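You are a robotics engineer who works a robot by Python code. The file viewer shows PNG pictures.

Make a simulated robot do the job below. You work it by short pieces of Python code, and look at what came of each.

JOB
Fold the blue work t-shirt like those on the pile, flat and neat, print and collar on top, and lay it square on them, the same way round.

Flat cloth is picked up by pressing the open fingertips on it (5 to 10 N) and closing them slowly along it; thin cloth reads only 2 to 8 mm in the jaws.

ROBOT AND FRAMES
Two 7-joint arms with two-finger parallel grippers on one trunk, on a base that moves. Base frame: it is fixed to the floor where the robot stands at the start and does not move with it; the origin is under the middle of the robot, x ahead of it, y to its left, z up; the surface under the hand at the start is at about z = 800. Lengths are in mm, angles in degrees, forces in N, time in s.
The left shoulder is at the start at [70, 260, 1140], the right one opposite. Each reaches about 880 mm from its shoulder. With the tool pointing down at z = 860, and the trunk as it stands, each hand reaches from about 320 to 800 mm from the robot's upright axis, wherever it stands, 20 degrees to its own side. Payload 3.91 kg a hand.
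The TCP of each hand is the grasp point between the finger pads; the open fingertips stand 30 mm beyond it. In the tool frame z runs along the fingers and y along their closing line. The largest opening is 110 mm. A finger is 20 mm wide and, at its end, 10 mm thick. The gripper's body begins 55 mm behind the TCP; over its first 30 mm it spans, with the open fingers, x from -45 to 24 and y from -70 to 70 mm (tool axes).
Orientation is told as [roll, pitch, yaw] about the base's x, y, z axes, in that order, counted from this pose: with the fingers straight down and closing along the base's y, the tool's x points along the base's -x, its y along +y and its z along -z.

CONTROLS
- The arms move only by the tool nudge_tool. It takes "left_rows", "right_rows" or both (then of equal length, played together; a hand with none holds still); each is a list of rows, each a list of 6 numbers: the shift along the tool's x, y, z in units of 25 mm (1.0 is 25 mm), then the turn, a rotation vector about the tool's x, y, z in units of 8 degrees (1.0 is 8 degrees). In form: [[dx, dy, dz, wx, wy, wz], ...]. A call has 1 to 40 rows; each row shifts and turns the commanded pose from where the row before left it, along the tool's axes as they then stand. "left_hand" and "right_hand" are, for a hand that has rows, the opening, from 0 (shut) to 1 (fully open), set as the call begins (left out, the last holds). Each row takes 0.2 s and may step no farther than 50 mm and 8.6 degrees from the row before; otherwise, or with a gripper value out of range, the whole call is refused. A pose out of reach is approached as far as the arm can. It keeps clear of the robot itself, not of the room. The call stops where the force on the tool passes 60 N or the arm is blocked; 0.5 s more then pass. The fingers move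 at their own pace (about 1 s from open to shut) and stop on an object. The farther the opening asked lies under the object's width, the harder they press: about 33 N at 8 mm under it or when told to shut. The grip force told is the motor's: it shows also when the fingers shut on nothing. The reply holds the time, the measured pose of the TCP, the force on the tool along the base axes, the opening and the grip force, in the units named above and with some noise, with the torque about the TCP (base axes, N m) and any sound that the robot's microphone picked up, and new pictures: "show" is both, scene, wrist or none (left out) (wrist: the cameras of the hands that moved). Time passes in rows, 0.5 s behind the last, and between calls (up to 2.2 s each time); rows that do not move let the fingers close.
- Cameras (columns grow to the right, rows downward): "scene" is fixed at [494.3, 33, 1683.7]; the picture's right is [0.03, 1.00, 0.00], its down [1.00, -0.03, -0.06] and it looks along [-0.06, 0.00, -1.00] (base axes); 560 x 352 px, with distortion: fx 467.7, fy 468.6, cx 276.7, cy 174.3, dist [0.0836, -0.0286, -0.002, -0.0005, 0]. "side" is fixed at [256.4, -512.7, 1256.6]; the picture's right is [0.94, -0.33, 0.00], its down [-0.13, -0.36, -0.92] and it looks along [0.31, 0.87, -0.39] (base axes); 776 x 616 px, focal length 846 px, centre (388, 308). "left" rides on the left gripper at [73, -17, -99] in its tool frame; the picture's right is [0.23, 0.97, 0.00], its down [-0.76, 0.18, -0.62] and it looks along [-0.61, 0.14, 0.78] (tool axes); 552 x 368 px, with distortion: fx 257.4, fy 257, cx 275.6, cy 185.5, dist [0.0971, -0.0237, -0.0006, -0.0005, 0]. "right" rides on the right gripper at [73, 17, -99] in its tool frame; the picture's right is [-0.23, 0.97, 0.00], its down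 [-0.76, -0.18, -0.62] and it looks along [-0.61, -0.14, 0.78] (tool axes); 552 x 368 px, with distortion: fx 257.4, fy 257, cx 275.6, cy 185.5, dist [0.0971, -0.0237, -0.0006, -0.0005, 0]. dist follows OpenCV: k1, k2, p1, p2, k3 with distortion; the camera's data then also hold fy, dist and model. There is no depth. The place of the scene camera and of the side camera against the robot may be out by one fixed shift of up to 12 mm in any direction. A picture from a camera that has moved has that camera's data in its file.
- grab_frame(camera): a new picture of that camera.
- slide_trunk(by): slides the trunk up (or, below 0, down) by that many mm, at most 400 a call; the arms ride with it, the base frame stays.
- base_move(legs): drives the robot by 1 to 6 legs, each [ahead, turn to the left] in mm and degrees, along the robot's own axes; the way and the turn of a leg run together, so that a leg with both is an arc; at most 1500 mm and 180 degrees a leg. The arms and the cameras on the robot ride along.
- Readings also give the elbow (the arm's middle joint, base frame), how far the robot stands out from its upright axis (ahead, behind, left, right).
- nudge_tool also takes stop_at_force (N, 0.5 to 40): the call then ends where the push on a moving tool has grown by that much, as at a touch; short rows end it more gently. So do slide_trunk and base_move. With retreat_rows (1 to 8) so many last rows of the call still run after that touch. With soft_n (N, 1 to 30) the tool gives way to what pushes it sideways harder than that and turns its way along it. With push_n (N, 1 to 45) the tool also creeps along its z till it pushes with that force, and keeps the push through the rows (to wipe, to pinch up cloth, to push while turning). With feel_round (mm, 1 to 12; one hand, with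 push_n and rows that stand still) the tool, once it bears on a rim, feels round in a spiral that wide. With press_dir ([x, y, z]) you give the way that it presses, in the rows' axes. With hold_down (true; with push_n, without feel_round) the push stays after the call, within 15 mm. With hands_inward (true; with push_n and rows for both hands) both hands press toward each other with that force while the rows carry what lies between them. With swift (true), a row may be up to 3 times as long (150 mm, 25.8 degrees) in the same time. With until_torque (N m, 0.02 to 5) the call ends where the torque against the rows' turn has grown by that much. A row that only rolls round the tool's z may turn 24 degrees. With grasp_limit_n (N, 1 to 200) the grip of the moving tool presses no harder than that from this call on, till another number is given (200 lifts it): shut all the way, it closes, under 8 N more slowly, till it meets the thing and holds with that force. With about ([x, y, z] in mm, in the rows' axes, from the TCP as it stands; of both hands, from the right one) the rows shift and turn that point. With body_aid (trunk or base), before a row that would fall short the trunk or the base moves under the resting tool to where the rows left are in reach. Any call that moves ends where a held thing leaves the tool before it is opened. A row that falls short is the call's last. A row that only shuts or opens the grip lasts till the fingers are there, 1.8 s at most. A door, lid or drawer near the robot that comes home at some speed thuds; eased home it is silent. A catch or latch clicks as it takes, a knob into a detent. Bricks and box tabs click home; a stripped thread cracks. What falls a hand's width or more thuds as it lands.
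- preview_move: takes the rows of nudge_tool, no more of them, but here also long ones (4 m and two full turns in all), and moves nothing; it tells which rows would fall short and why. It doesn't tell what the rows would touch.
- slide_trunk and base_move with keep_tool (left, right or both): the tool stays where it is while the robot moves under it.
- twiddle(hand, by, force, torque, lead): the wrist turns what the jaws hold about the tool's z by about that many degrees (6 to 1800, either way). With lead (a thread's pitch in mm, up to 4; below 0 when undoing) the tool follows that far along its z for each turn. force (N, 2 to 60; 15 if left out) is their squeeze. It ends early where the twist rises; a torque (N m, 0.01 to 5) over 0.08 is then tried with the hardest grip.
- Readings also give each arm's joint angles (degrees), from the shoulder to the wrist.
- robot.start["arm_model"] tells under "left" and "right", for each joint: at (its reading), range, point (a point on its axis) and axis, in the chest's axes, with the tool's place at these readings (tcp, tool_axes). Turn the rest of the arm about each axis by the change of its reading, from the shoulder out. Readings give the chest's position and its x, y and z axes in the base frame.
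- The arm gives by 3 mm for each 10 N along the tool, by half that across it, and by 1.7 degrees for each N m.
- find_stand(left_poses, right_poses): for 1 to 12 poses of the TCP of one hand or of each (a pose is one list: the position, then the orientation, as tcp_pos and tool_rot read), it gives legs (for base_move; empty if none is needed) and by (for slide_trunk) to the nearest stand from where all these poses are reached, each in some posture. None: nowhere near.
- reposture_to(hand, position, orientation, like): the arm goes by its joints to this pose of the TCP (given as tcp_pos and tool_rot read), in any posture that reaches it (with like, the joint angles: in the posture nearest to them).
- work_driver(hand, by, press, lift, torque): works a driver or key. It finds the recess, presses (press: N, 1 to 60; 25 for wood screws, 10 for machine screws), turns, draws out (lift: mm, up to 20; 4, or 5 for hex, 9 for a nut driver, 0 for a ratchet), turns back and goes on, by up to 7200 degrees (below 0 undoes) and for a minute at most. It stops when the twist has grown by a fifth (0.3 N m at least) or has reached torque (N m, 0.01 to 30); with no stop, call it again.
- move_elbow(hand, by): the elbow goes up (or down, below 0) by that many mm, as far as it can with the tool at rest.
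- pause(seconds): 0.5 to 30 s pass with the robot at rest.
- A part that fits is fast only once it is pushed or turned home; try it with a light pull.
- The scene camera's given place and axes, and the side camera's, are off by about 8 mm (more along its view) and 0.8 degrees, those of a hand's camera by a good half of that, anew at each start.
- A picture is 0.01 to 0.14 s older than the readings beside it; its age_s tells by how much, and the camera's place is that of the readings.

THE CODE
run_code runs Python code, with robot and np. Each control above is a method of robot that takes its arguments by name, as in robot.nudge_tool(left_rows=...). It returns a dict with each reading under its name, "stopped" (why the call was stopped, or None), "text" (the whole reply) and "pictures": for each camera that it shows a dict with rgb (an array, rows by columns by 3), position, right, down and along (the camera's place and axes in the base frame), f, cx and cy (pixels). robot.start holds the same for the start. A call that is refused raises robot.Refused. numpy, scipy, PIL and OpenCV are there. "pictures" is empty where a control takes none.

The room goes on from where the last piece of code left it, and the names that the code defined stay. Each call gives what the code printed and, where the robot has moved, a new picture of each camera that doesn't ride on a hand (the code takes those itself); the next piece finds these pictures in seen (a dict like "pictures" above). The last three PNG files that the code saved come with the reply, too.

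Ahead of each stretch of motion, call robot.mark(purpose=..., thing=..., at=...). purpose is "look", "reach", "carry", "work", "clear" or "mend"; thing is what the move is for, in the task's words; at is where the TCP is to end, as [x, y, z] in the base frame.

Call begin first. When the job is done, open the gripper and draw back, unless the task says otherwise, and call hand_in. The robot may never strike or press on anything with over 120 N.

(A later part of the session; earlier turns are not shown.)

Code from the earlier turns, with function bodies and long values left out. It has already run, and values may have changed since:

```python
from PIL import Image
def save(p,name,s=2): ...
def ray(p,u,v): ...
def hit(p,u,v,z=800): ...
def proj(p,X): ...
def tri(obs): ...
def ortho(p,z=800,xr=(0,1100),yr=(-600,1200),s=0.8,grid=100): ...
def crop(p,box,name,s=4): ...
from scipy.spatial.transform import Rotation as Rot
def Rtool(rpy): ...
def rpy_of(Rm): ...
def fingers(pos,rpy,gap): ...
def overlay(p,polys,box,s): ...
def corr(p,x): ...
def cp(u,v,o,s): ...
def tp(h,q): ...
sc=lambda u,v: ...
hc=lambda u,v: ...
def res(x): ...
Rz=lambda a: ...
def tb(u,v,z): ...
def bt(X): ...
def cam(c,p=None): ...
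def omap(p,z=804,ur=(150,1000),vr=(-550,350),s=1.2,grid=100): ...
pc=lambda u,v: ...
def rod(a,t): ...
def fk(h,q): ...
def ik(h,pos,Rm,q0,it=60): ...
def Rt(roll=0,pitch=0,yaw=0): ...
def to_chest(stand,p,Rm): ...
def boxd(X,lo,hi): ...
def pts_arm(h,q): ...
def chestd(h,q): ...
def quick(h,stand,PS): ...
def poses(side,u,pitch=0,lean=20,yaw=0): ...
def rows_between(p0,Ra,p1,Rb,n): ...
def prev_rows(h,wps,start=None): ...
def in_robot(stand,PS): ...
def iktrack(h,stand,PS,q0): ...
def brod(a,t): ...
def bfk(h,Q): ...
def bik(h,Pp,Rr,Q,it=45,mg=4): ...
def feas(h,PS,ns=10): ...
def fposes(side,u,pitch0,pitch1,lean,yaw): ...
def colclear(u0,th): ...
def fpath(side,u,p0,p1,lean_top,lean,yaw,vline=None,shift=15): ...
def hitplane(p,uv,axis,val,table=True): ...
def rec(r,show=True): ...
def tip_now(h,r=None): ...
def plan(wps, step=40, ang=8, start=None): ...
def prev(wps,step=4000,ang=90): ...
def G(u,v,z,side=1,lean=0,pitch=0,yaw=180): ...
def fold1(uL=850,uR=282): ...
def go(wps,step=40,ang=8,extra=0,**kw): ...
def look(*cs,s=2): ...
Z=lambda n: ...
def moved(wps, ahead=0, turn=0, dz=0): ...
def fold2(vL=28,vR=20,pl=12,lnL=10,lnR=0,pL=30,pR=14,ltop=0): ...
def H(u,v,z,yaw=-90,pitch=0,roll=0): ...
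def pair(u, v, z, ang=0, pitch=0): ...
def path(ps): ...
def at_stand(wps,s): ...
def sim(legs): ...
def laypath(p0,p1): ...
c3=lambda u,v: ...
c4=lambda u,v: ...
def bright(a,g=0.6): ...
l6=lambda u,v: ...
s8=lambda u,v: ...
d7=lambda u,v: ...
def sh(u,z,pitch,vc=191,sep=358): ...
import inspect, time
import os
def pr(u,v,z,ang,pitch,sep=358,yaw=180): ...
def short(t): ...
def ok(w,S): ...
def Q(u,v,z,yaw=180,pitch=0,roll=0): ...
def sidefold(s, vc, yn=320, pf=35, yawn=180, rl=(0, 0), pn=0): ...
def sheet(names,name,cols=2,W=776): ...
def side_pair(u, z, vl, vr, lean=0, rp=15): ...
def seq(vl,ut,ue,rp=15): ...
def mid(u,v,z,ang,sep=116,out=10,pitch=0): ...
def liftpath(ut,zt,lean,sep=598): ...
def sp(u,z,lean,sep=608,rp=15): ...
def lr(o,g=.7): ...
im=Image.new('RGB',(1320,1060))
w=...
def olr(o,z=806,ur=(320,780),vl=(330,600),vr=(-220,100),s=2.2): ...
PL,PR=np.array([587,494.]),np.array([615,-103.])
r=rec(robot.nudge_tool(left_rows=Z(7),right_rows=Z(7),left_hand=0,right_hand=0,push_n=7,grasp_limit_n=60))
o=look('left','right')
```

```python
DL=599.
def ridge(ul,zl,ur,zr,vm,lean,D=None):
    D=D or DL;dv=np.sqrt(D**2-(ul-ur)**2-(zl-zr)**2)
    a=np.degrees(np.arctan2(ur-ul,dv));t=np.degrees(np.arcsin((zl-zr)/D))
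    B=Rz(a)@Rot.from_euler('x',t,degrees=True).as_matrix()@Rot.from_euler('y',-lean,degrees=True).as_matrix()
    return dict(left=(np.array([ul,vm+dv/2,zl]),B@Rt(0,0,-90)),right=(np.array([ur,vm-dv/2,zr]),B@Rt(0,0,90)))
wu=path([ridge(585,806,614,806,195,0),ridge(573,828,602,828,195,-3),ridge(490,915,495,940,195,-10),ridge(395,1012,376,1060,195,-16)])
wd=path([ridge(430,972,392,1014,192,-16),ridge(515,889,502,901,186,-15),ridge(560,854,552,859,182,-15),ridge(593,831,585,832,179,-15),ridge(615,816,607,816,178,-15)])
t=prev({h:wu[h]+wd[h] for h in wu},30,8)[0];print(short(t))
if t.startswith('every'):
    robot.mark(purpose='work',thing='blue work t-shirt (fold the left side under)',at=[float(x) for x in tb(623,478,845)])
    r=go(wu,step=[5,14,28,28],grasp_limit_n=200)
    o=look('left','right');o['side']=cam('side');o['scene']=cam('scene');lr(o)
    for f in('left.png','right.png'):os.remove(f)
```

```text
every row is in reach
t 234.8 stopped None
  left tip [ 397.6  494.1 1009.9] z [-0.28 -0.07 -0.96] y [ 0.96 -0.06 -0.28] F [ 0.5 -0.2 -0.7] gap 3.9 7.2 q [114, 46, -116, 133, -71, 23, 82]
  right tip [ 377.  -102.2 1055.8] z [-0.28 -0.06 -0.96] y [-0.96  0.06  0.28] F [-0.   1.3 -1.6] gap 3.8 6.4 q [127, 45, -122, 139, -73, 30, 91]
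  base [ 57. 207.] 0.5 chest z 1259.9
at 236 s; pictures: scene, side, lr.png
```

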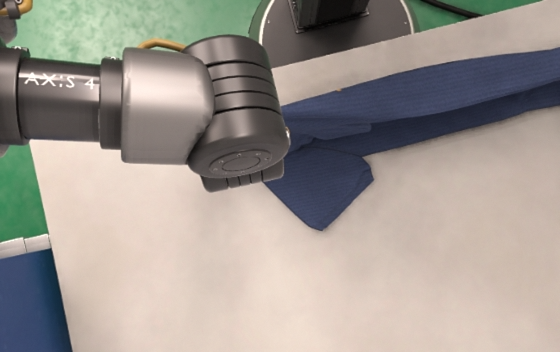

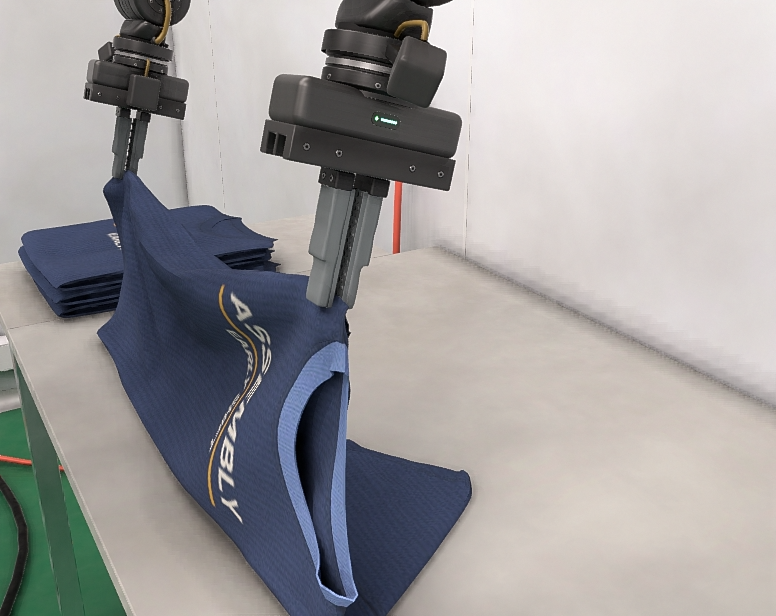

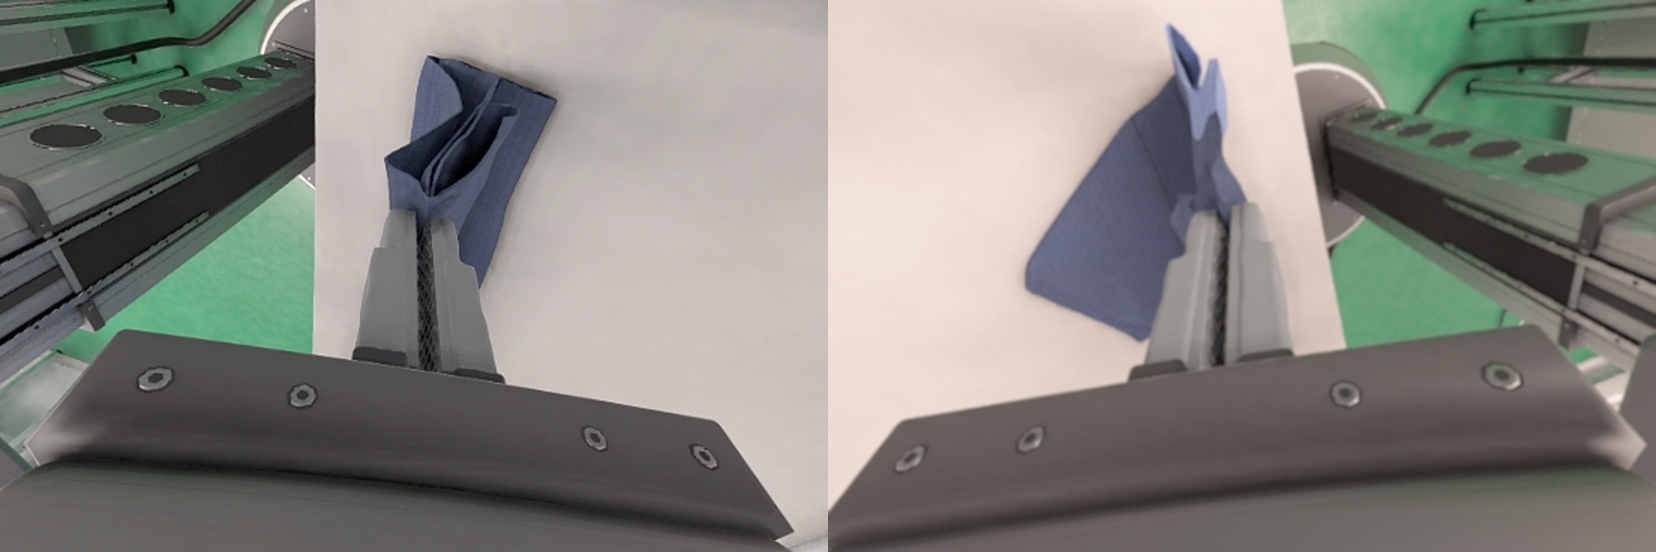

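```python
print([hitplane(o['side'],uv,0,385).tolist() for uv in[(160,212),(185,250),(215,268),(260,272),(300,278)]])
crop(bright(o['scene']['rgb'],.55),(240,40,560,240),'sc.png',4)
crop(bright(o['right']['rgb'],.55),(120,0,320,240),'rc.png',4)
save(bright(omap(o['scene'],806,(250,700),(-200,520),1.6),.6),'map.png',1)
```

```text
[[385.0, 288.0, 1021.0], [385.0, 216.0, 1001.0], [385.0, 133.0, 1008.0], [385.0, 29.0, 1036.0], [385.0, -43.0, 1054.0]]
at 236 s; pictures: sc.png, rc.png, map.png
```

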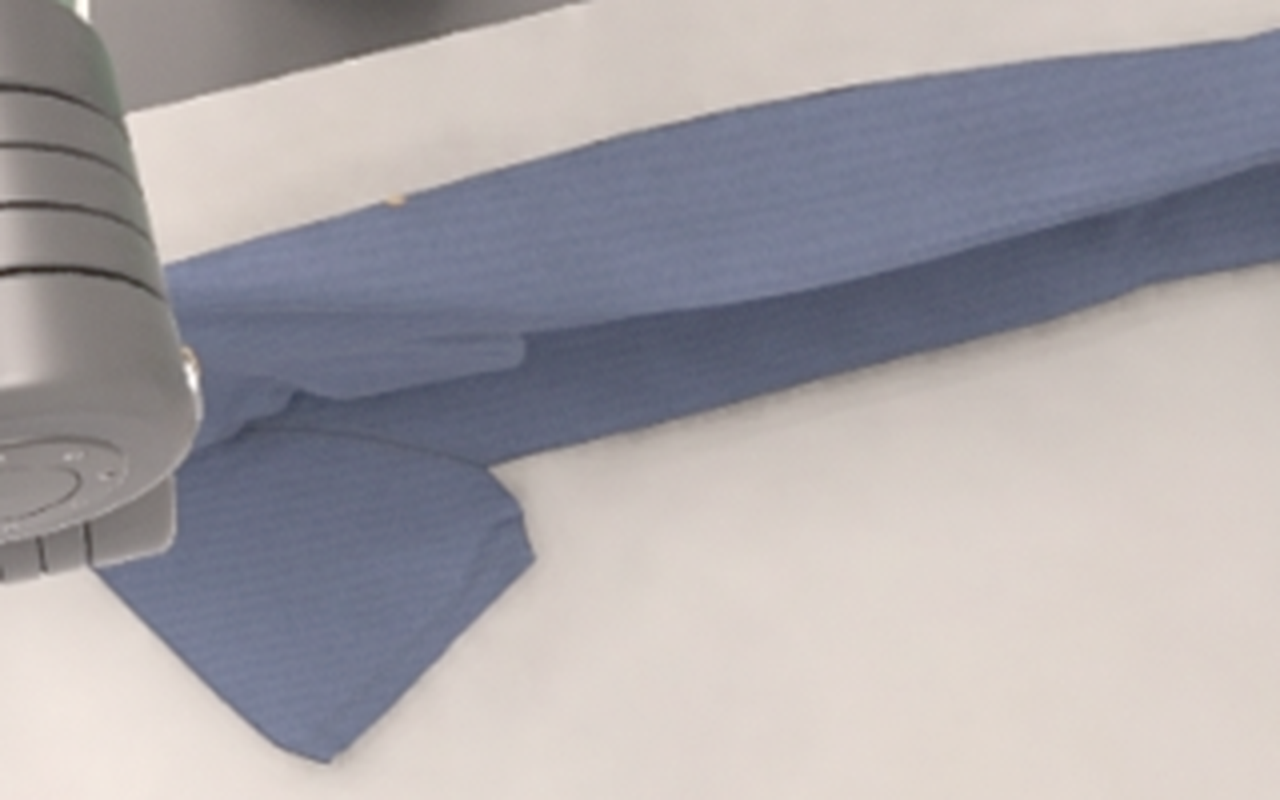

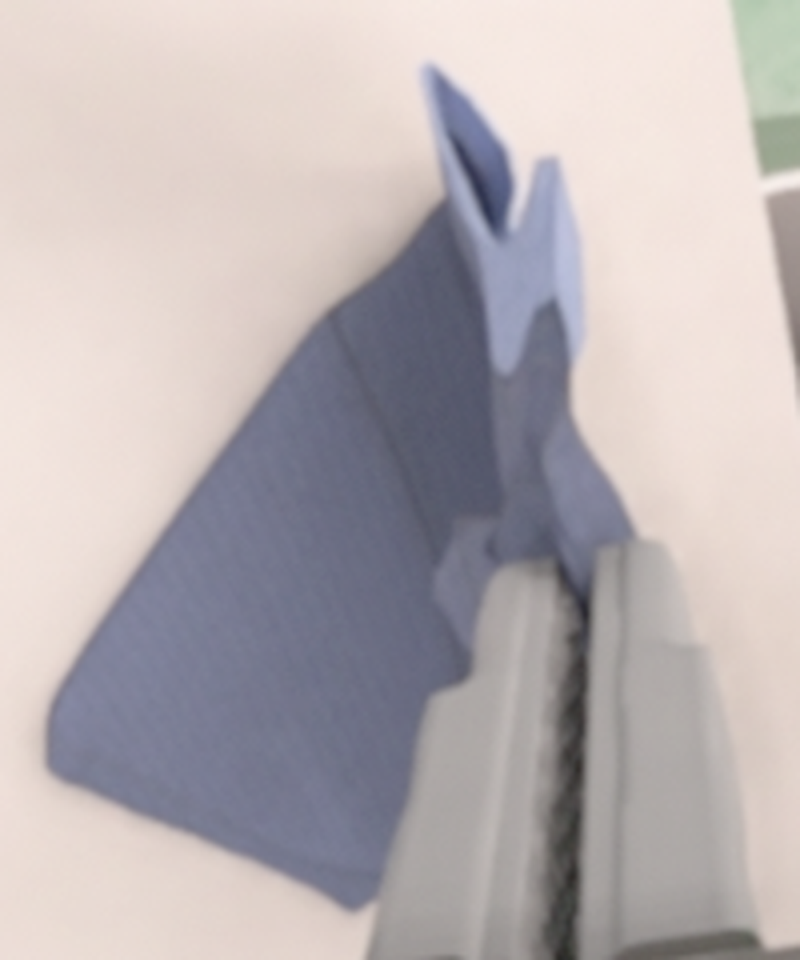

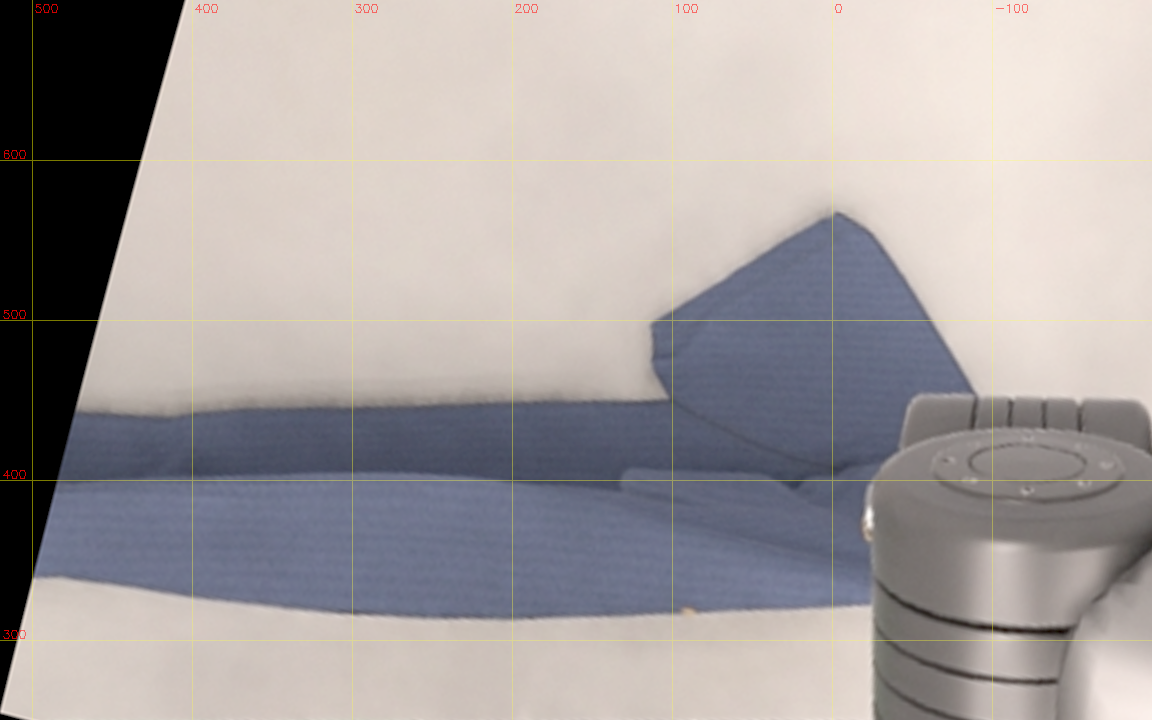

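```python
DL=603.
wd=path([ridge(400,1008,372,1056,194,-17),ridge(430,972,388,1014,192,-16),ridge(512,889,498,901,186,-15),ridge(558,854,550,859,182,-15),ridge(592,831,584,832,179,-15),ridge(615,816,607,816,178,-15)])
r=go(wd,step=[8,22,26,22,18,12])
o=look('left','right');o['side']=cam('side');o['scene']=cam('scene');lr(o)
for f in('left.png','right.png'):os.remove(f)
save(omap(o['scene'],812,(250,750),(-250,560),1.6,50),'map.png',1)
```

```text
t 241.5 stopped None
  left tip [614.7 478.7 814.4] z [-0.25  0.   -0.97] y [ 0.97 -0.01 -0.25] F [-0.1  0.7 -0.7] gap 3.9 6.4 q [87, 17, -126, 61, -66, 25, 45]
  right tip [ 606.5 -122.6  818.7] z [-0.26 -0.   -0.97] y [-0.97  0.01  0.26] F [ 0.5 -0.6 -0.5] gap 3.9 6.4 q [88, 25, -128, 64, -66, 24, 41]
  base [ 57. 207.] 0.5 chest z 1257.5
at 242 s; pictures: scene, side, lr.png, map.png
```

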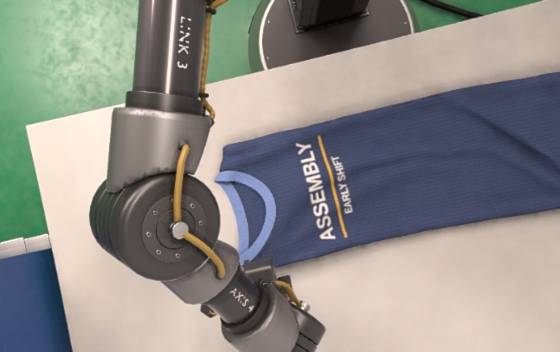

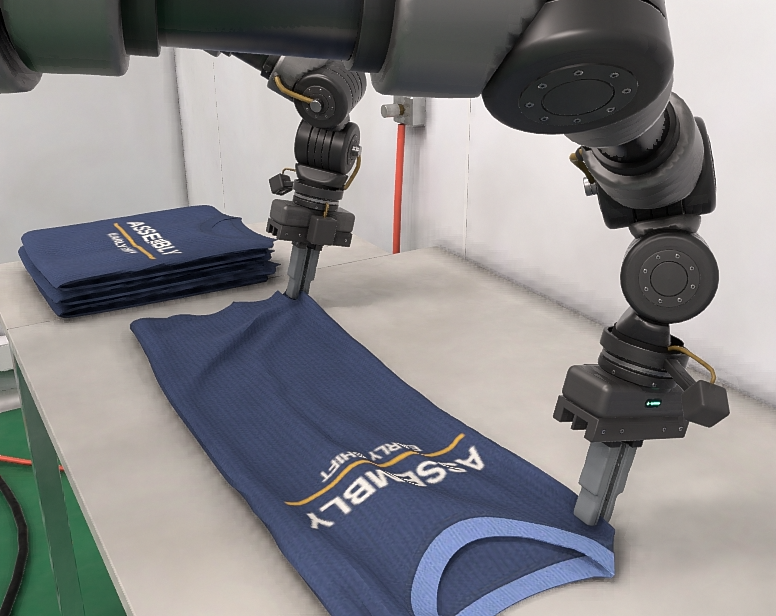

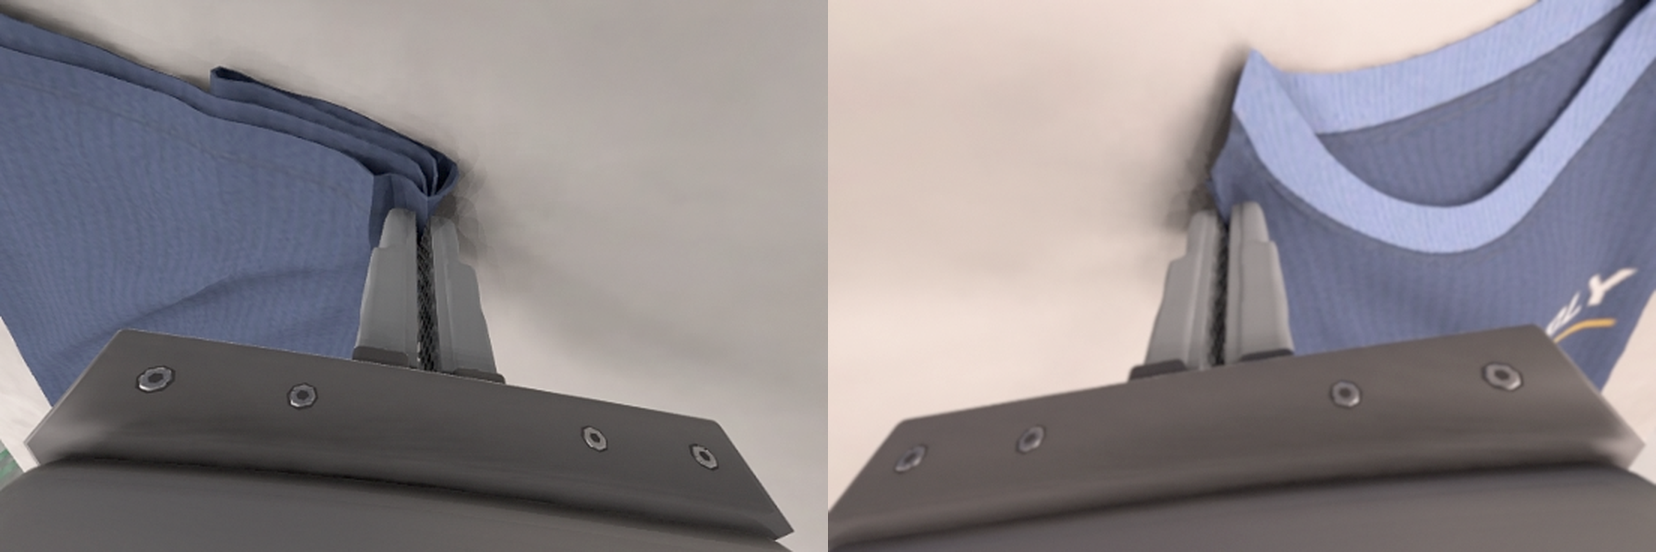

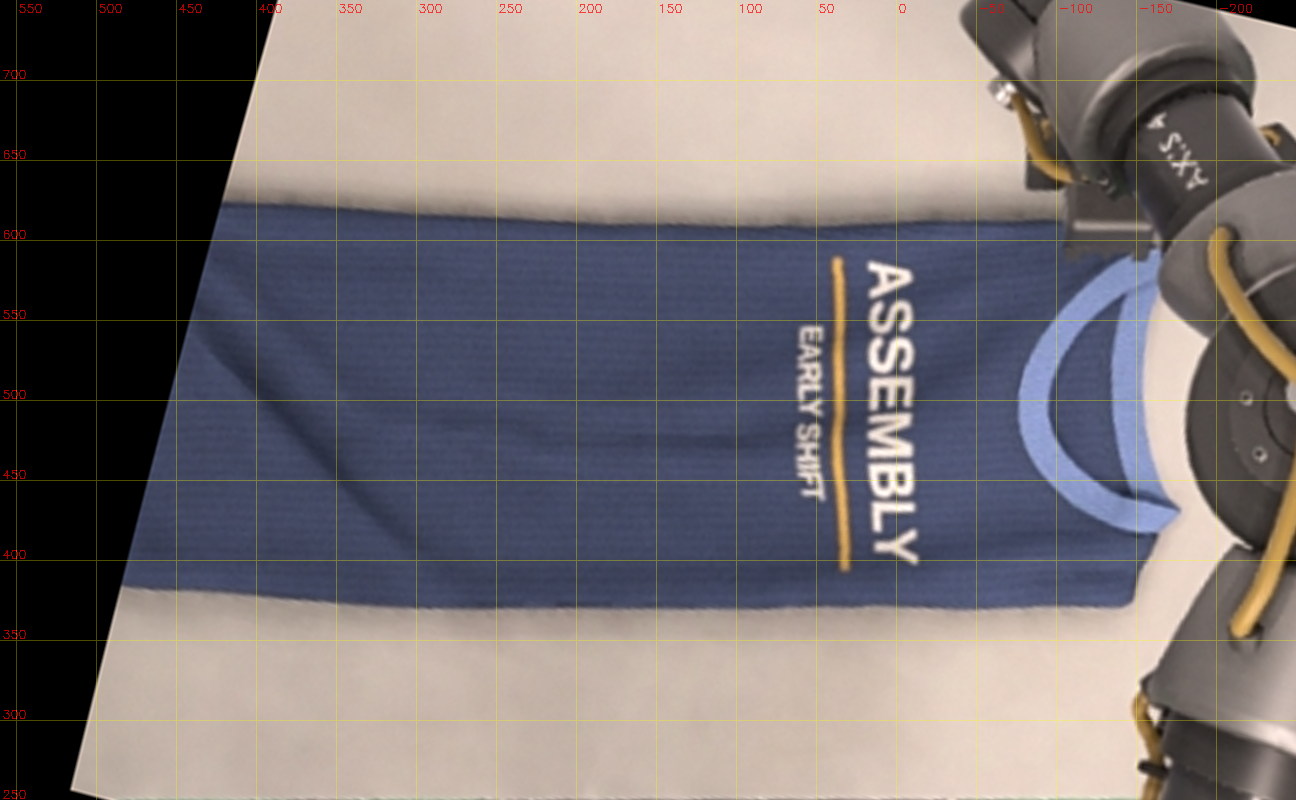

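```python
DL=607.
r=go(path([ridge(641,815,637,816,178,-15)]),step=8)
o=look('left','right');o['side']=cam('side');o['scene']=cam('scene');lr(o)
for f in('left.png','right.png'):os.remove(f)
def widths(p,z=812,vs=(-130,-80,0,40,100,150,180,210,250,300,350,400)):
    m=omap(p,z,(300,720),(-250,560),2,10000).astype(int);blue=(m[...,2]-m[...,0]>12)|((m[...,0]-m[...,2]>45))
    out=[]
    for v in vs:
        c=blue[:,int((560-v)*2)-2:int((560-v)*2)+3].mean(1)>.5;i=np.where(c)[0]
        if len(i):out.append((v,round(720-i.max()/2),round(720-i.min()/2),round((i.max()-i.min())/2)))
    return out
print(widths(o['scene']))
save(omap(o['scene'],812,(250,750),(-250,560),1.6,50),'map.png',1)
```

```text
t 242.8 stopped None
  left tip [640.6 482.5 814.9] z [-0.27  0.   -0.96] y [ 0.96 -0.01 -0.27] F [-0.3 -1.1  0.2] gap 3.9 7.5 q [86, 11, -131, 48, -67, 34, 38]
  right tip [ 636.7 -126.8  815.4] z [-0.26  0.01 -0.97] y [-0.97  0.01  0.26] F [ 0.  -0.3 -0.4] gap 3.9 6.2 q [86, 20, -129, 49, -68, 31, 33]
  base [ 57. 207.] 0.5 chest z 1257.9
[(-130, 402, 583, 180), (-80, 402, 688, 286), (0, 403, 642, 238), (40, 402, 640, 237), (100, 402, 640, 238), (150, 402, 641, 240), (180, 402, 641, 239), (210, 402, 642, 241), (250, 400, 644, 243), (300, 400, 645, 244), (350, 403, 648, 244), (400, 408, 650, 242)]
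at 243 s; pictures: scene, side, lr.png, map.png
```

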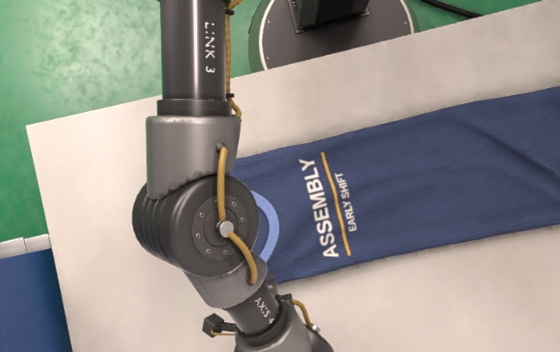

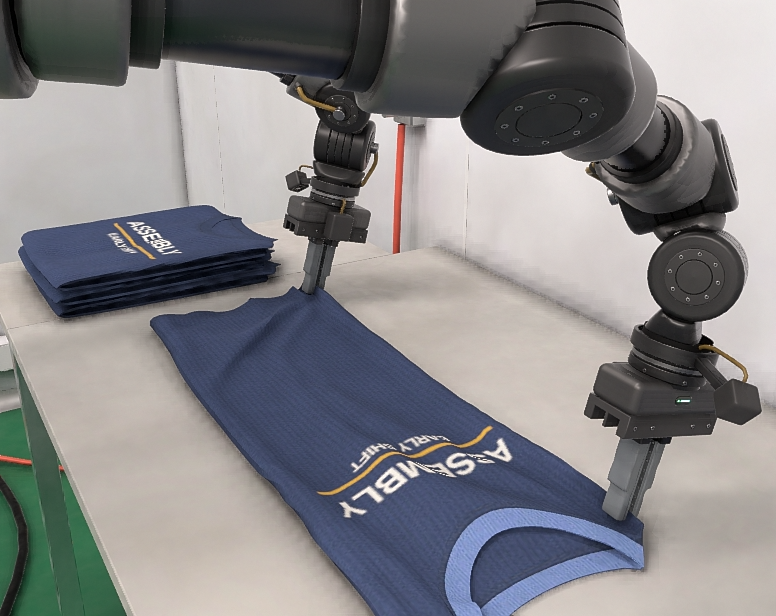

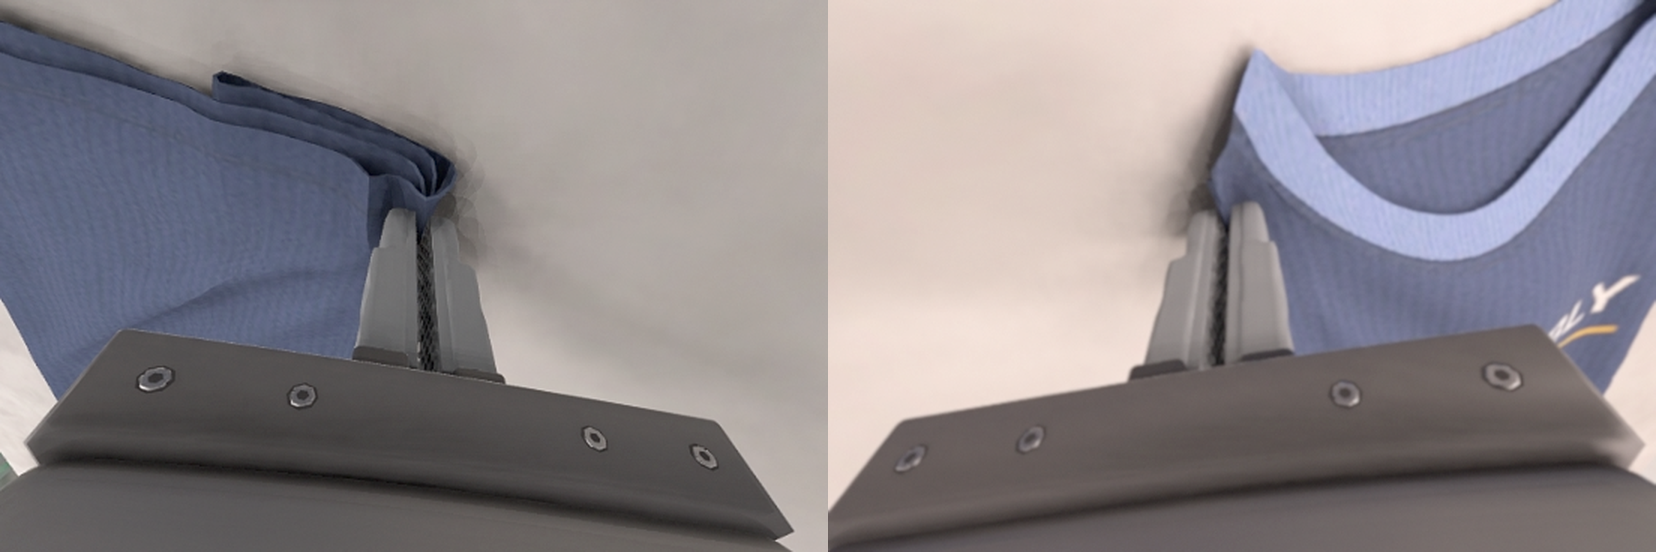

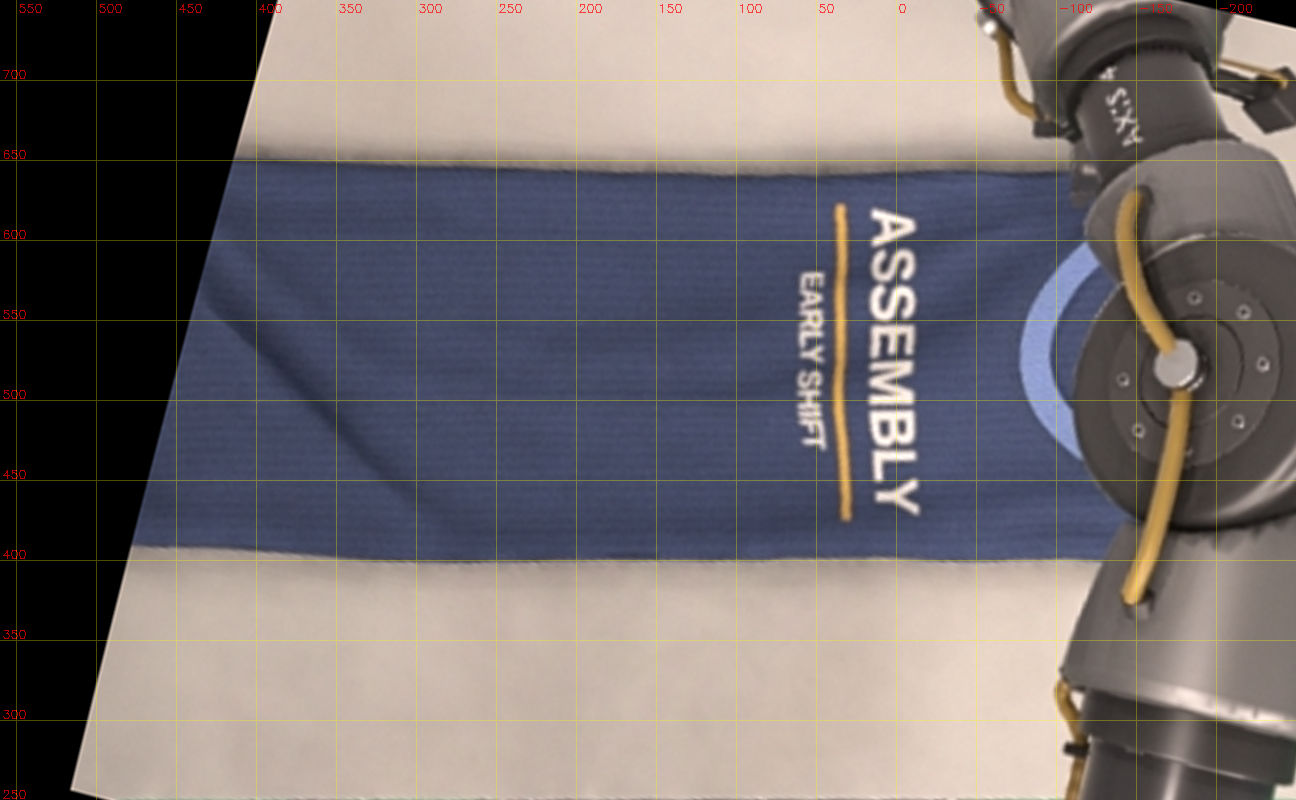

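```python
import scipy.sparse as sp_, scipy.sparse.linalg as spl
from scipy.spatial import Delaunay,cKDTree
import cv2
OUT=np.array([(0,0),(249,0),(249,410),(292,392),(379,520),(210,628),(90,675),(76,686),(45,672),(0,668)],float)
def mesh(h=17,seed=0):
    rg=np.random.default_rng(seed);B=[]
    for a,b in zip(OUT,np.roll(OUT,-1,0)):
        n=max(1,int(round(np.linalg.norm(b-a)/h)));B+=[a+(b-a)*i/n for i in range(n)]
    poly=OUT.astype(np.float32);I=[]
    for j,y in enumerate(np.arange(h*.866,380,h*.866)):
        for s in np.arange((j%2)*h/2,700,h):
            q=np.array([y,s])+rg.normal(0,.6,2)
            if cv2.pointPolygonTest(poly,(float(q[0]),float(q[1])),True)>h*.55:I.append(q)
    M=np.array(B+I);F=Delaunay(M).simplices
    a_,b_=M[F[:,1]]-M[F[:,0]],M[F[:,2]]-M[F[:,0]];ar=np.abs(a_[:,0]*b_[:,1]-a_[:,1]*b_[:,0])/2
    k=[cv2.pointPolygonTest(poly,tuple(map(float,M[f].mean(0))),True)>1 for f in F]&(ar>5);return M,F[k],ar[k]
def hangsim(yf,yc,Lg=12,sm=335,h=17,T_=2.5,th=7.,seed=0,mode='mid',ks=2e4):
    M,F,ar=mesh(h,seed);n=len(M);m=np.zeros(n);np.add.at(m,F.ravel(),np.repeat(ar/3,3))
    E={}
    for f in F:
        for i in range(3):E.setdefault(tuple(sorted((f[i],f[(i+1)%3]))),[]).append(f[(i+2)%3])
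    e=np.array(list(E));L0=np.linalg.norm(M[e[:,0]]-M[e[:,1]],axis=1)
    D=sp_.csr_matrix((np.r_[np.ones(len(e)),-np.ones(len(e))],(np.r_[np.arange(len(e)),np.arange(len(e))],np.r_[e[:,0],e[:,1]])),shape=(len(e),n))
    cot=lambda a,b:a@b/abs(a[0]*b[1]-a[1]*b[0]);R_,C_,V_=[],[],[];k=0
    for (i,j),op in E.items():
        if len(op)<2:continue
        p,q=op;e0=M[j]-M[i];e1=M[p]-M[i];e2=M[q]-M[i];e3=M[p]-M[j];e4=M[q]-M[j]
        c1,c2,c3,c4=cot(e0,e1),cot(e0,e2),cot(-e0,e3),cot(-e0,e4);A_=(abs(e0[0]*e1[1]-e0[1]*e1[0])+abs(e0[0]*e2[1]-e0[1]*e2[0]))/2
        w=np.sqrt(1./A_);R_+=[k]*4;C_+=[i,j,p,q];V_+=list(w*np.array([c3+c4,c1+c2,-c1-c3,-c2-c4]));k+=1
    Kb=sp_.csr_matrix((V_,(R_,C_)),shape=(k,n));Qb=Lg**3*(Kb.T@Kb)   # units: weight per area = 1
    rl=th/2+.5;y,s=M.T;a=np.clip((y-(yf-np.pi*rl/2))/rl,0,np.pi);y0=yf-np.pi*rl/2
    Y=np.where(y<y0,y,np.where(a<np.pi,y0+rl*np.sin(a),y0-(y-y0-np.pi*rl)));nn=rl*(1-np.cos(a))
    rb=2*rl+th/2+.5;rm=rb-rl;b=np.clip((s-sm)/rm,-np.pi/2,np.pi/2);rr=rb-nn
    X=np.stack([rr*np.sin(b),Y,rr*np.cos(b)-np.maximum(np.abs(s-sm)-np.pi/2*rm,0)],1)
    fix=(np.abs(Y-yc)<=11)&(np.abs(s-sm)<=22);sym=y<1e-6
    S=sp_.vstack([sp_.eye(n),abs(D)/2]).tocsr();MS=S@M;g=9810.;dt=1/120;kc=1500.
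    mi=m/g/dt**2;kd=np.full(n,kc*2);A0=sp_.diags(mi+kd+fix*1e7)+ks*(D.T@D)+Qb
    s0=spl.factorized(A0.tocsc());s1=spl.factorized((A0+sp_.diags(sym*1e7)).tocsc());X0=X.copy();V=np.zeros_like(X)
    for st in range(int(T_/dt)):
        Xp=X+V*dt*.97;Xp[:,2]-=g*dt*dt*min(1,(st+1)/10);Xo=X.copy();X=X+V*dt*.97;Ps=S@X
        pr_=cKDTree(Ps).query_pairs(th+3,output_type='ndarray');pr_=pr_[np.linalg.norm(MS[pr_[:,0]]-MS[pr_[:,1]],axis=1)>h*1.3]
        G_=S[pr_[:,0]]-S[pr_[:,1]];GT=G_.T.tocsr();Xm=X.copy()
        for it in range(14):
            d=D@X;d*=(L0/np.linalg.norm(d,axis=1))[:,None]
            c=G_@X;l=np.linalg.norm(c,axis=1)+1e-9;fc=GT@(c*(np.maximum(th-l,0)/l)[:,None])*kc*.5
            rhs=mi[:,None]*Xp+kd[:,None]*X+(fix*1e7)[:,None]*X0+ks*(D.T@d)+fc
            Xn=np.stack([s0(rhs[:,0]),s1(rhs[:,1]),s0(rhs[:,2])],1);Xn,Xm=Xn+(.75*(X-Xm) if it else 0),X;X=Xn
        V=(X-Xo)/dt
    return M,F,X,V
def report(M,F,X,V,yf):
    near=lambda y,s:np.argmin(np.linalg.norm(M-[y,s],axis=1));out={}
    for nm,s,yp in(('hem',0,249),('armpit',410,249),('shoulder',628,210)):
        i=near(yp,s);band=np.abs(M[:,1]-s)<15 if nm!='shoulder' else M[:,1]>615
        out[nm]=dict(edge=round(X[band,1].max()),lie=round((M[i,0]+X[i,1])/2),depth=round(np.ptp(X[band&(M[:,0]<255),0])))
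    out['tip']=X[near(379,520)].round().tolist();out['v']=round(np.abs(V).max());return out
t0=time.time();res=hangsim(141,107);print(len(res[0]),report(*res,141),round(time.time()-t0))
```

```text
765 {'hem': {'edge': 141, 'lie': 158, 'depth': 47}, 'armpit': {'edge': 132, 'lie': 157, 'depth': 39}, 'shoulder': {'edge': 178, 'lie': 190, 'depth': 45}, 'tip': [6.0, 13.0, -252.0], 'v': 3} 10
at 243 s; pictures: none, as the robot has not moved
```

```python
RES={}
for yf,yc in((124,45),(124,55),(124,68),(124,80),(135,45),(135,55),(135,68)):
    RES[yf,yc]=hangsim(yf,yc);print(yf,yc,report(*RES[yf,yc],yf))
def draw(res,view=(1,2),s=1.1,sign=1,W=(-150,230),Hh=(-390,30)):
    M,F,X,V=res;im=np.full((int((Hh[1]-Hh[0])*s),int((W[1]-W[0])*s),3),255,np.uint8);dep=3-sum(view)
    N=np.cross(X[F[:,1]]-X[F[:,0]],X[F[:,2]]-X[F[:,0]]);N/=np.linalg.norm(N,axis=1)[:,None];l=np.array([.6,.65,.4])
    for k in np.argsort(sign*X[F].mean(1)[:,dep]):
        P_=np.stack([(X[F[k],view[0]]-W[0])*s,(Hh[1]-X[F[k],view[1]])*s],1).astype(np.int32)
        c=np.array([90,120,255]) if M[F[k],0].mean()<130 else np.array([255,150,80])
        cv2.fillConvexPoly(im,P_,tuple(int(x) for x in c*(.35+.65*abs(N[k]@l))))
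    return im
rows=[np.hstack([draw(RES[k],sign=sg) for k in[(124,45),(124,55),(124,80),(135,55)]]) for sg in(1,-1)]
rows.append(np.hstack([draw(RES[k],view=(1,0),sign=-1,Hh=(-90,90)) for k in[(124,45),(124,55),(124,80),(135,55)]]))
Image.fromarray(np.vstack(rows)).save('sim.png')
```

```text
124 45 {'hem': {'edge': 74, 'lie': 118, 'depth': 67}, 'armpit': {'edge': 103, 'lie': 130, 'depth': 42}, 'shoulder': {'edge': 95, 'lie': 122, 'depth': 96}, 'tip': [-55.0, -14.0, -231.0], 'v': 5}
124 55 {'hem': {'edge': 93, 'lie': 135, 'depth': 75}, 'armpit': {'edge': 112, 'lie': 135, 'depth': 34}, 'shoulder': {'edge': 108, 'lie': 148, 'depth': 58}, 'tip': [8.0, -22.0, -245.0], 'v': 3}
124 68 {'hem': {'edge': 104, 'lie': 145, 'depth': 84}, 'armpit': {'edge': 114, 'lie': 138, 'depth': 36}, 'shoulder': {'edge': 119, 'lie': 157, 'depth': 70}, 'tip': [11.0, -15.0, -252.0], 'v': 4}
124 80 {'hem': {'edge': 109, 'lie': 154, 'depth': 76}, 'armpit': {'edge': 120, 'lie': 140, 'depth': 37}, 'shoulder': {'edge': 122, 'lie': 140, 'depth': 45}, 'tip': [22.0, 5.0, -256.0], 'v': 4}
135 45 {'hem': {'edge': 80, 'lie': 111, 'depth': 67}, 'armpit': {'edge': 113, 'lie': 134, 'depth': 48}, 'shoulder': {'edge': 81, 'lie': 122, 'depth': 64}, 'tip': [39.0, -13.0, -219.0], 'v': 32}
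135 55 {'hem': {'edge': 106, 'lie': 129, 'depth': 54}, 'armpit': {'edge': 124, 'lie': 137, 'depth': 33}, 'shoulder': {'edge': 104, 'lie': 127, 'depth': 65}, 'tip': [49.0, -7.0, -227.0], 'v': 2}
135 68 {'hem': {'edge': 118, 'lie': 136, 'depth': 36}, 'armpit': {'edge': 127, 'lie': 145, 'depth': 35}, 'shoulder': {'edge': 113, 'lie': 134, 'depth': 62}, 'tip': [-22.0, -18.0, -232.0], 'v': 10}
at 243 s; pictures: sim.png
```

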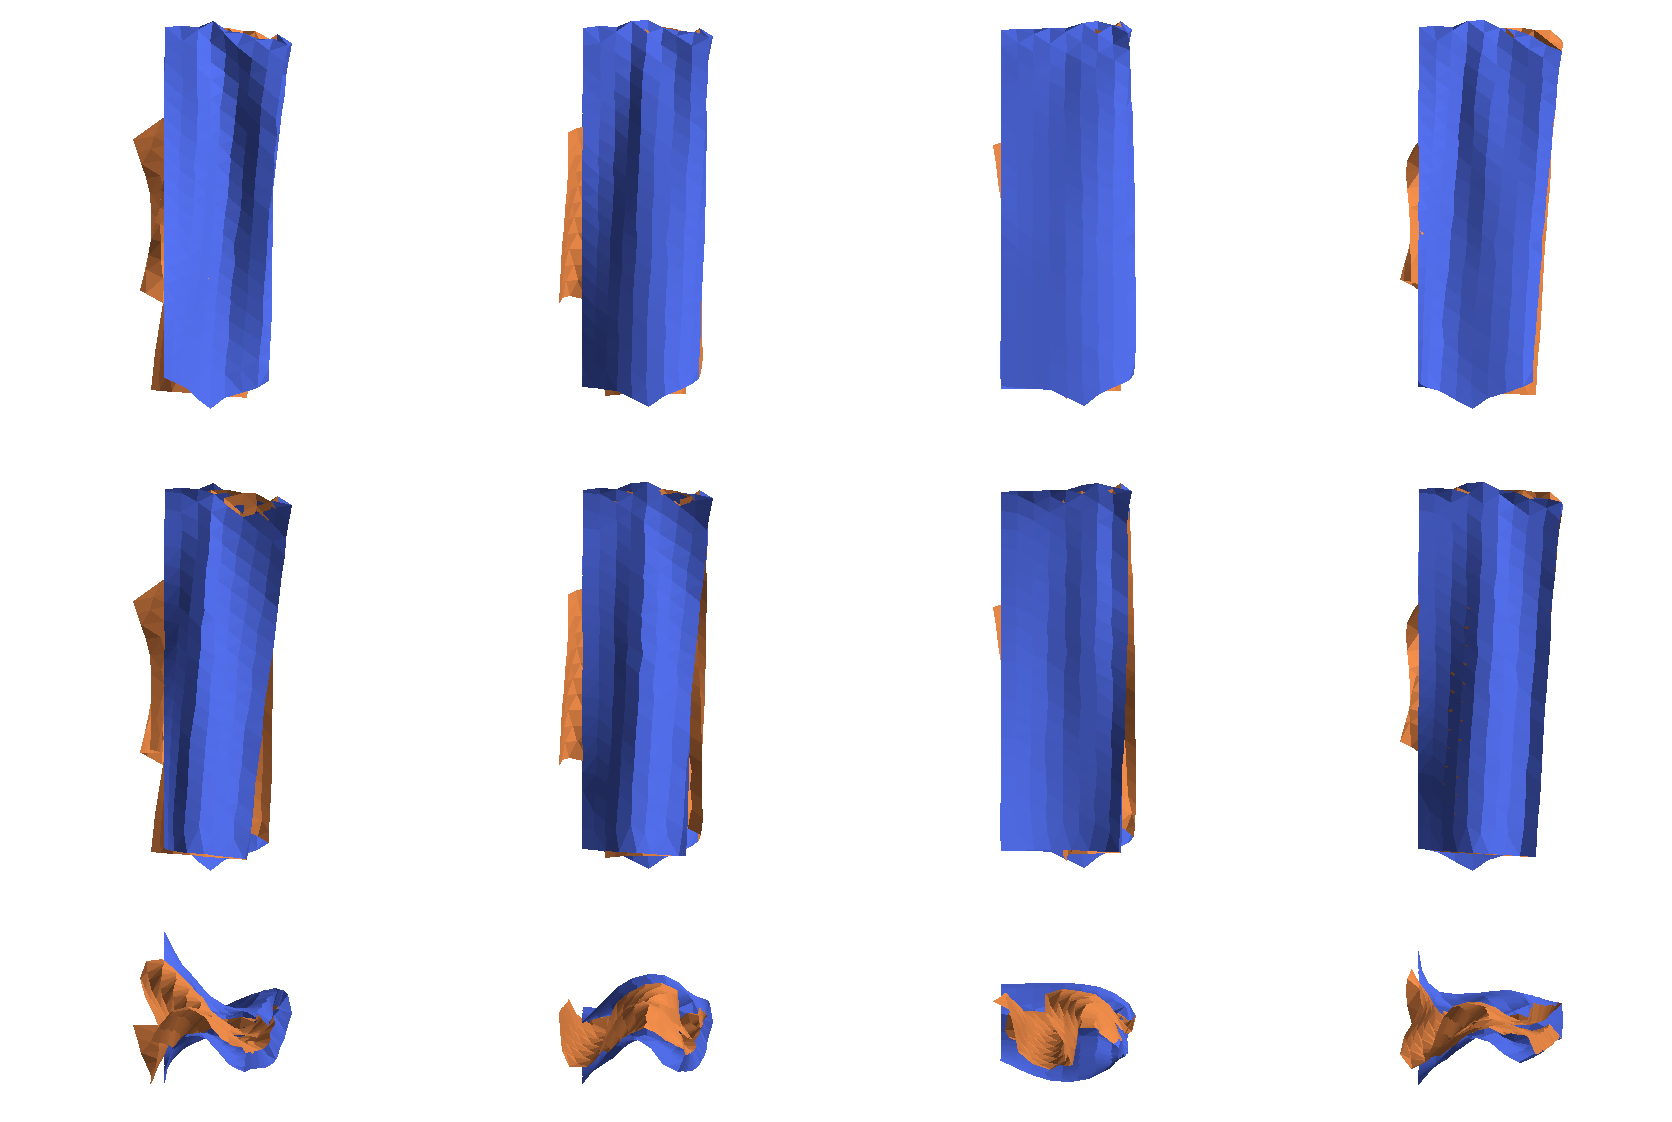

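```python
src=inspect.getsource(hangsim)
head=src[:src.index("    for st in range(int(T_/dt)):")].replace("def hangsim(","def fullsim(mu,shake,")
body='''
    zf=-395.;snap={};tk=[0,1.5,1.9,3.3,3.7,4.0,4.3,4.9]
    px=[0,0,0,-250,-305,-335,-352,-352];pz=[0,0,-42,-290,-338,-360,-368,-368];pa=[0,0,0,25,32,38,40,40]
    c0=X0[fix].mean(0)*[1,0,1];fx=(fix*1e7)[:,None];kcv=kc*2
    for st in range(int(T_/dt)):
        t=(st+1)*dt;Xo=X.copy();X=X+V*dt*.975;Xp=X.copy();Xp[:,2]-=g*dt*dt*min(1,(st+1)/10)
        Rm=Rot.from_euler('y',-np.interp(t,tk,pa),degrees=True).as_matrix()
        Xt=(X0-c0)@Rm.T+c0+[np.interp(t,tk,px)+(shake*np.sin(np.pi*(t-.3)/.5)**2 if .3<t<.8 else 0),0,np.interp(t,tk,pz)]
        if t>4.4:Xt=X.copy()
        Ps=S@X;pr_=cKDTree(Ps).query_pairs(th+3,output_type='ndarray');pr_=pr_[np.linalg.norm(MS[pr_[:,0]]-MS[pr_[:,1]],axis=1)>h*1.3]
        G_=S[pr_[:,0]]-S[pr_[:,1]];GT=G_.T.tocsr();Xm=X.copy();co=G_@Xo
        for it in range(14):
            d=D@X;d*=(L0/np.linalg.norm(d,axis=1))[:,None]
            c=G_@X;l=np.linalg.norm(c,axis=1)+1e-9;nr=c/l[:,None];pen=np.maximum(th-l,0);dl=c-co;dl-=nr*(dl*nr).sum(1)[:,None]
            fr=-dl*np.minimum(1,mu*pen/(np.linalg.norm(dl,axis=1)+1e-9))[:,None]
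            fc=GT@(nr*pen[:,None]+fr)*kc*.5
            pf=np.maximum(zf-X[:,2],0);dx=(X-Xo)*[1,1,0];fc[:,2]+=pf*kcv;fc-=dx*np.minimum(1,.7*pf/(np.linalg.norm(dx,axis=1)+1e-9))[:,None]*kcv
            rhs=mi[:,None]*Xp+kd[:,None]*X+fx*Xt+ks*(D.T@d)+fc
            Xn=np.stack([s0(rhs[:,0]),s1(rhs[:,1]),s0(rhs[:,2])],1);Xn,Xm=Xn+(.75*(X-Xm) if it else 0),X;X=Xn
        V=(X-Xo)/dt
        if st==int(1.5/dt):snap['hang']=(M,F,X.copy(),V.copy())
    X=X.copy();X[:,2]-=zf;snap['lay']=(M,F,X,V);return snap
'''
exec(head+body)
def rep2(sn):
    M,F,X,V=sn['lay'];x=X[:,0]-X[:,0].min();top=M[:,1]>335
    return dict(hang=[v['edge'] for v in list(report(*sn['hang'],0).values())[:3]],top=[round(X[top&(x>a)&(x<=a+90),1].max()) for a in(0,90,180,270)],hem=round(X[~top,1].max()),len=round(x.max()),h=round(np.percentile(X[x>60,2],99)))
FS={};t0=time.time()
for key in((141,107,0),(124,80,0),(124,68,0),(124,90,0)):
    FS[key]=fullsim(.4,40,key[0],key[1],seed=key[2],T_=4.4);print(key,rep2(FS[key]),round(time.time()-t0))
def top(sn):
    M,F,X,V=sn['lay'];X=X-[X[:,0].min(),0,0];return draw((M,F,X,V),view=(1,0),sign=1,W=(-60,220),Hh=(-10,420),s=1.2)
Image.fromarray(np.hstack([top(FS[k]) for k in FS])).save('sim.png')
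```

```text
(141, 107, 0) {'hang': [141, 131, 170], 'top': [148, 168, 187, 192], 'hem': 167, 'len': 342, 'h': 32} 19
(124, 80, 0) {'hang': [109, 120, 121], 'top': [121, 136, 145, 145], 'hem': 135, 'len': 334, 'h': 47} 37
(124, 68, 0) {'hang': [104, 114, 121], 'top': [115, 130, 132, 139], 'hem': 121, 'len': 334, 'h': 46} 51
(124, 90, 0) {'hang': [112, 119, 128], 'top': [128, 136, 141, 141], 'hem': 150, 'len': 337, 'h': 38} 66
at 243 s; pictures: sim.png
```

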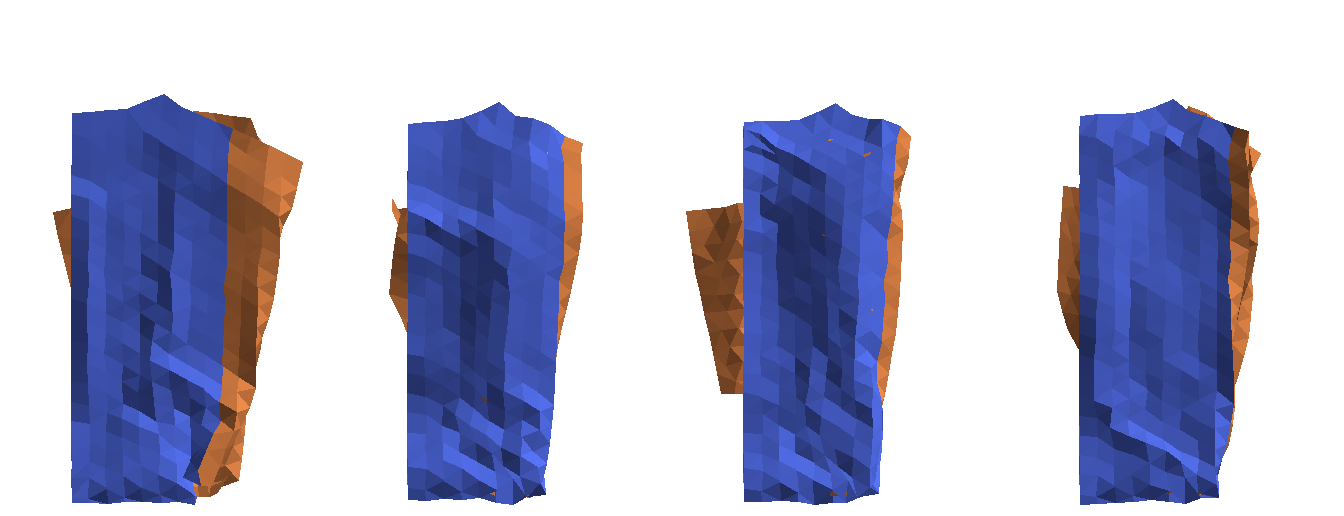

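```python
t0=time.time();FS2={}
for Lg,sd in((10,1),(15,2)):
  for yf,yc in((141,107),(124,95),(124,84),(124,73)):
    FS2[yf,yc,Lg]=fullsim(.3,60,yf,yc,Lg=Lg,seed=sd,T_=4.4,th=6.,h=16);print((yf,yc,Lg),rep2(FS2[yf,yc,Lg]),round(time.time()-t0))
ks_=list(FS2);Image.fromarray(np.vstack([np.hstack([top(FS2[k]) for k in ks_[i:i+4]]) for i in(0,4)])).save('sim.png')
```

```text
(141, 107, 10) {'hang': [132, 137, 144], 'top': [139, 146, 155, 162], 'hem': 149, 'len': 340, 'h': 38} 22
(124, 95, 10) {'hang': [118, 120, 143], 'top': [122, 139, 151, 142], 'hem': 122, 'len': 335, 'h': 43} 46
(124, 84, 10) {'hang': [117, 118, 137], 'top': [120, 144, 162, 167], 'hem': 125, 'len': 341, 'h': 44} 71
(124, 73, 10) {'hang': [112, 120, 119], 'top': [123, 119, 123, 131], 'hem': 121, 'len': 341, 'h': 43} 96
(141, 107, 15) {'hang': [135, 138, 156], 'top': [138, 157, 177, 178], 'hem': 154, 'len': 351, 'h': 39} 119
(124, 95, 15) {'hang': [127, 123, 159], 'top': [129, 156, 178, 188], 'hem': 139, 'len': 342, 'h': 39} 146
(124, 84, 15) {'hang': [125, 119, 158], 'top': [123, 153, 172, 168], 'hem': 146, 'len': 338, 'h': 49} 170
(124, 73, 15) {'hang': [115, 122, 125], 'top': [122, 121, 122, 132], 'hem': 124, 'len': 347, 'h': 39} 195
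at 243 s; pictures: sim.png
```

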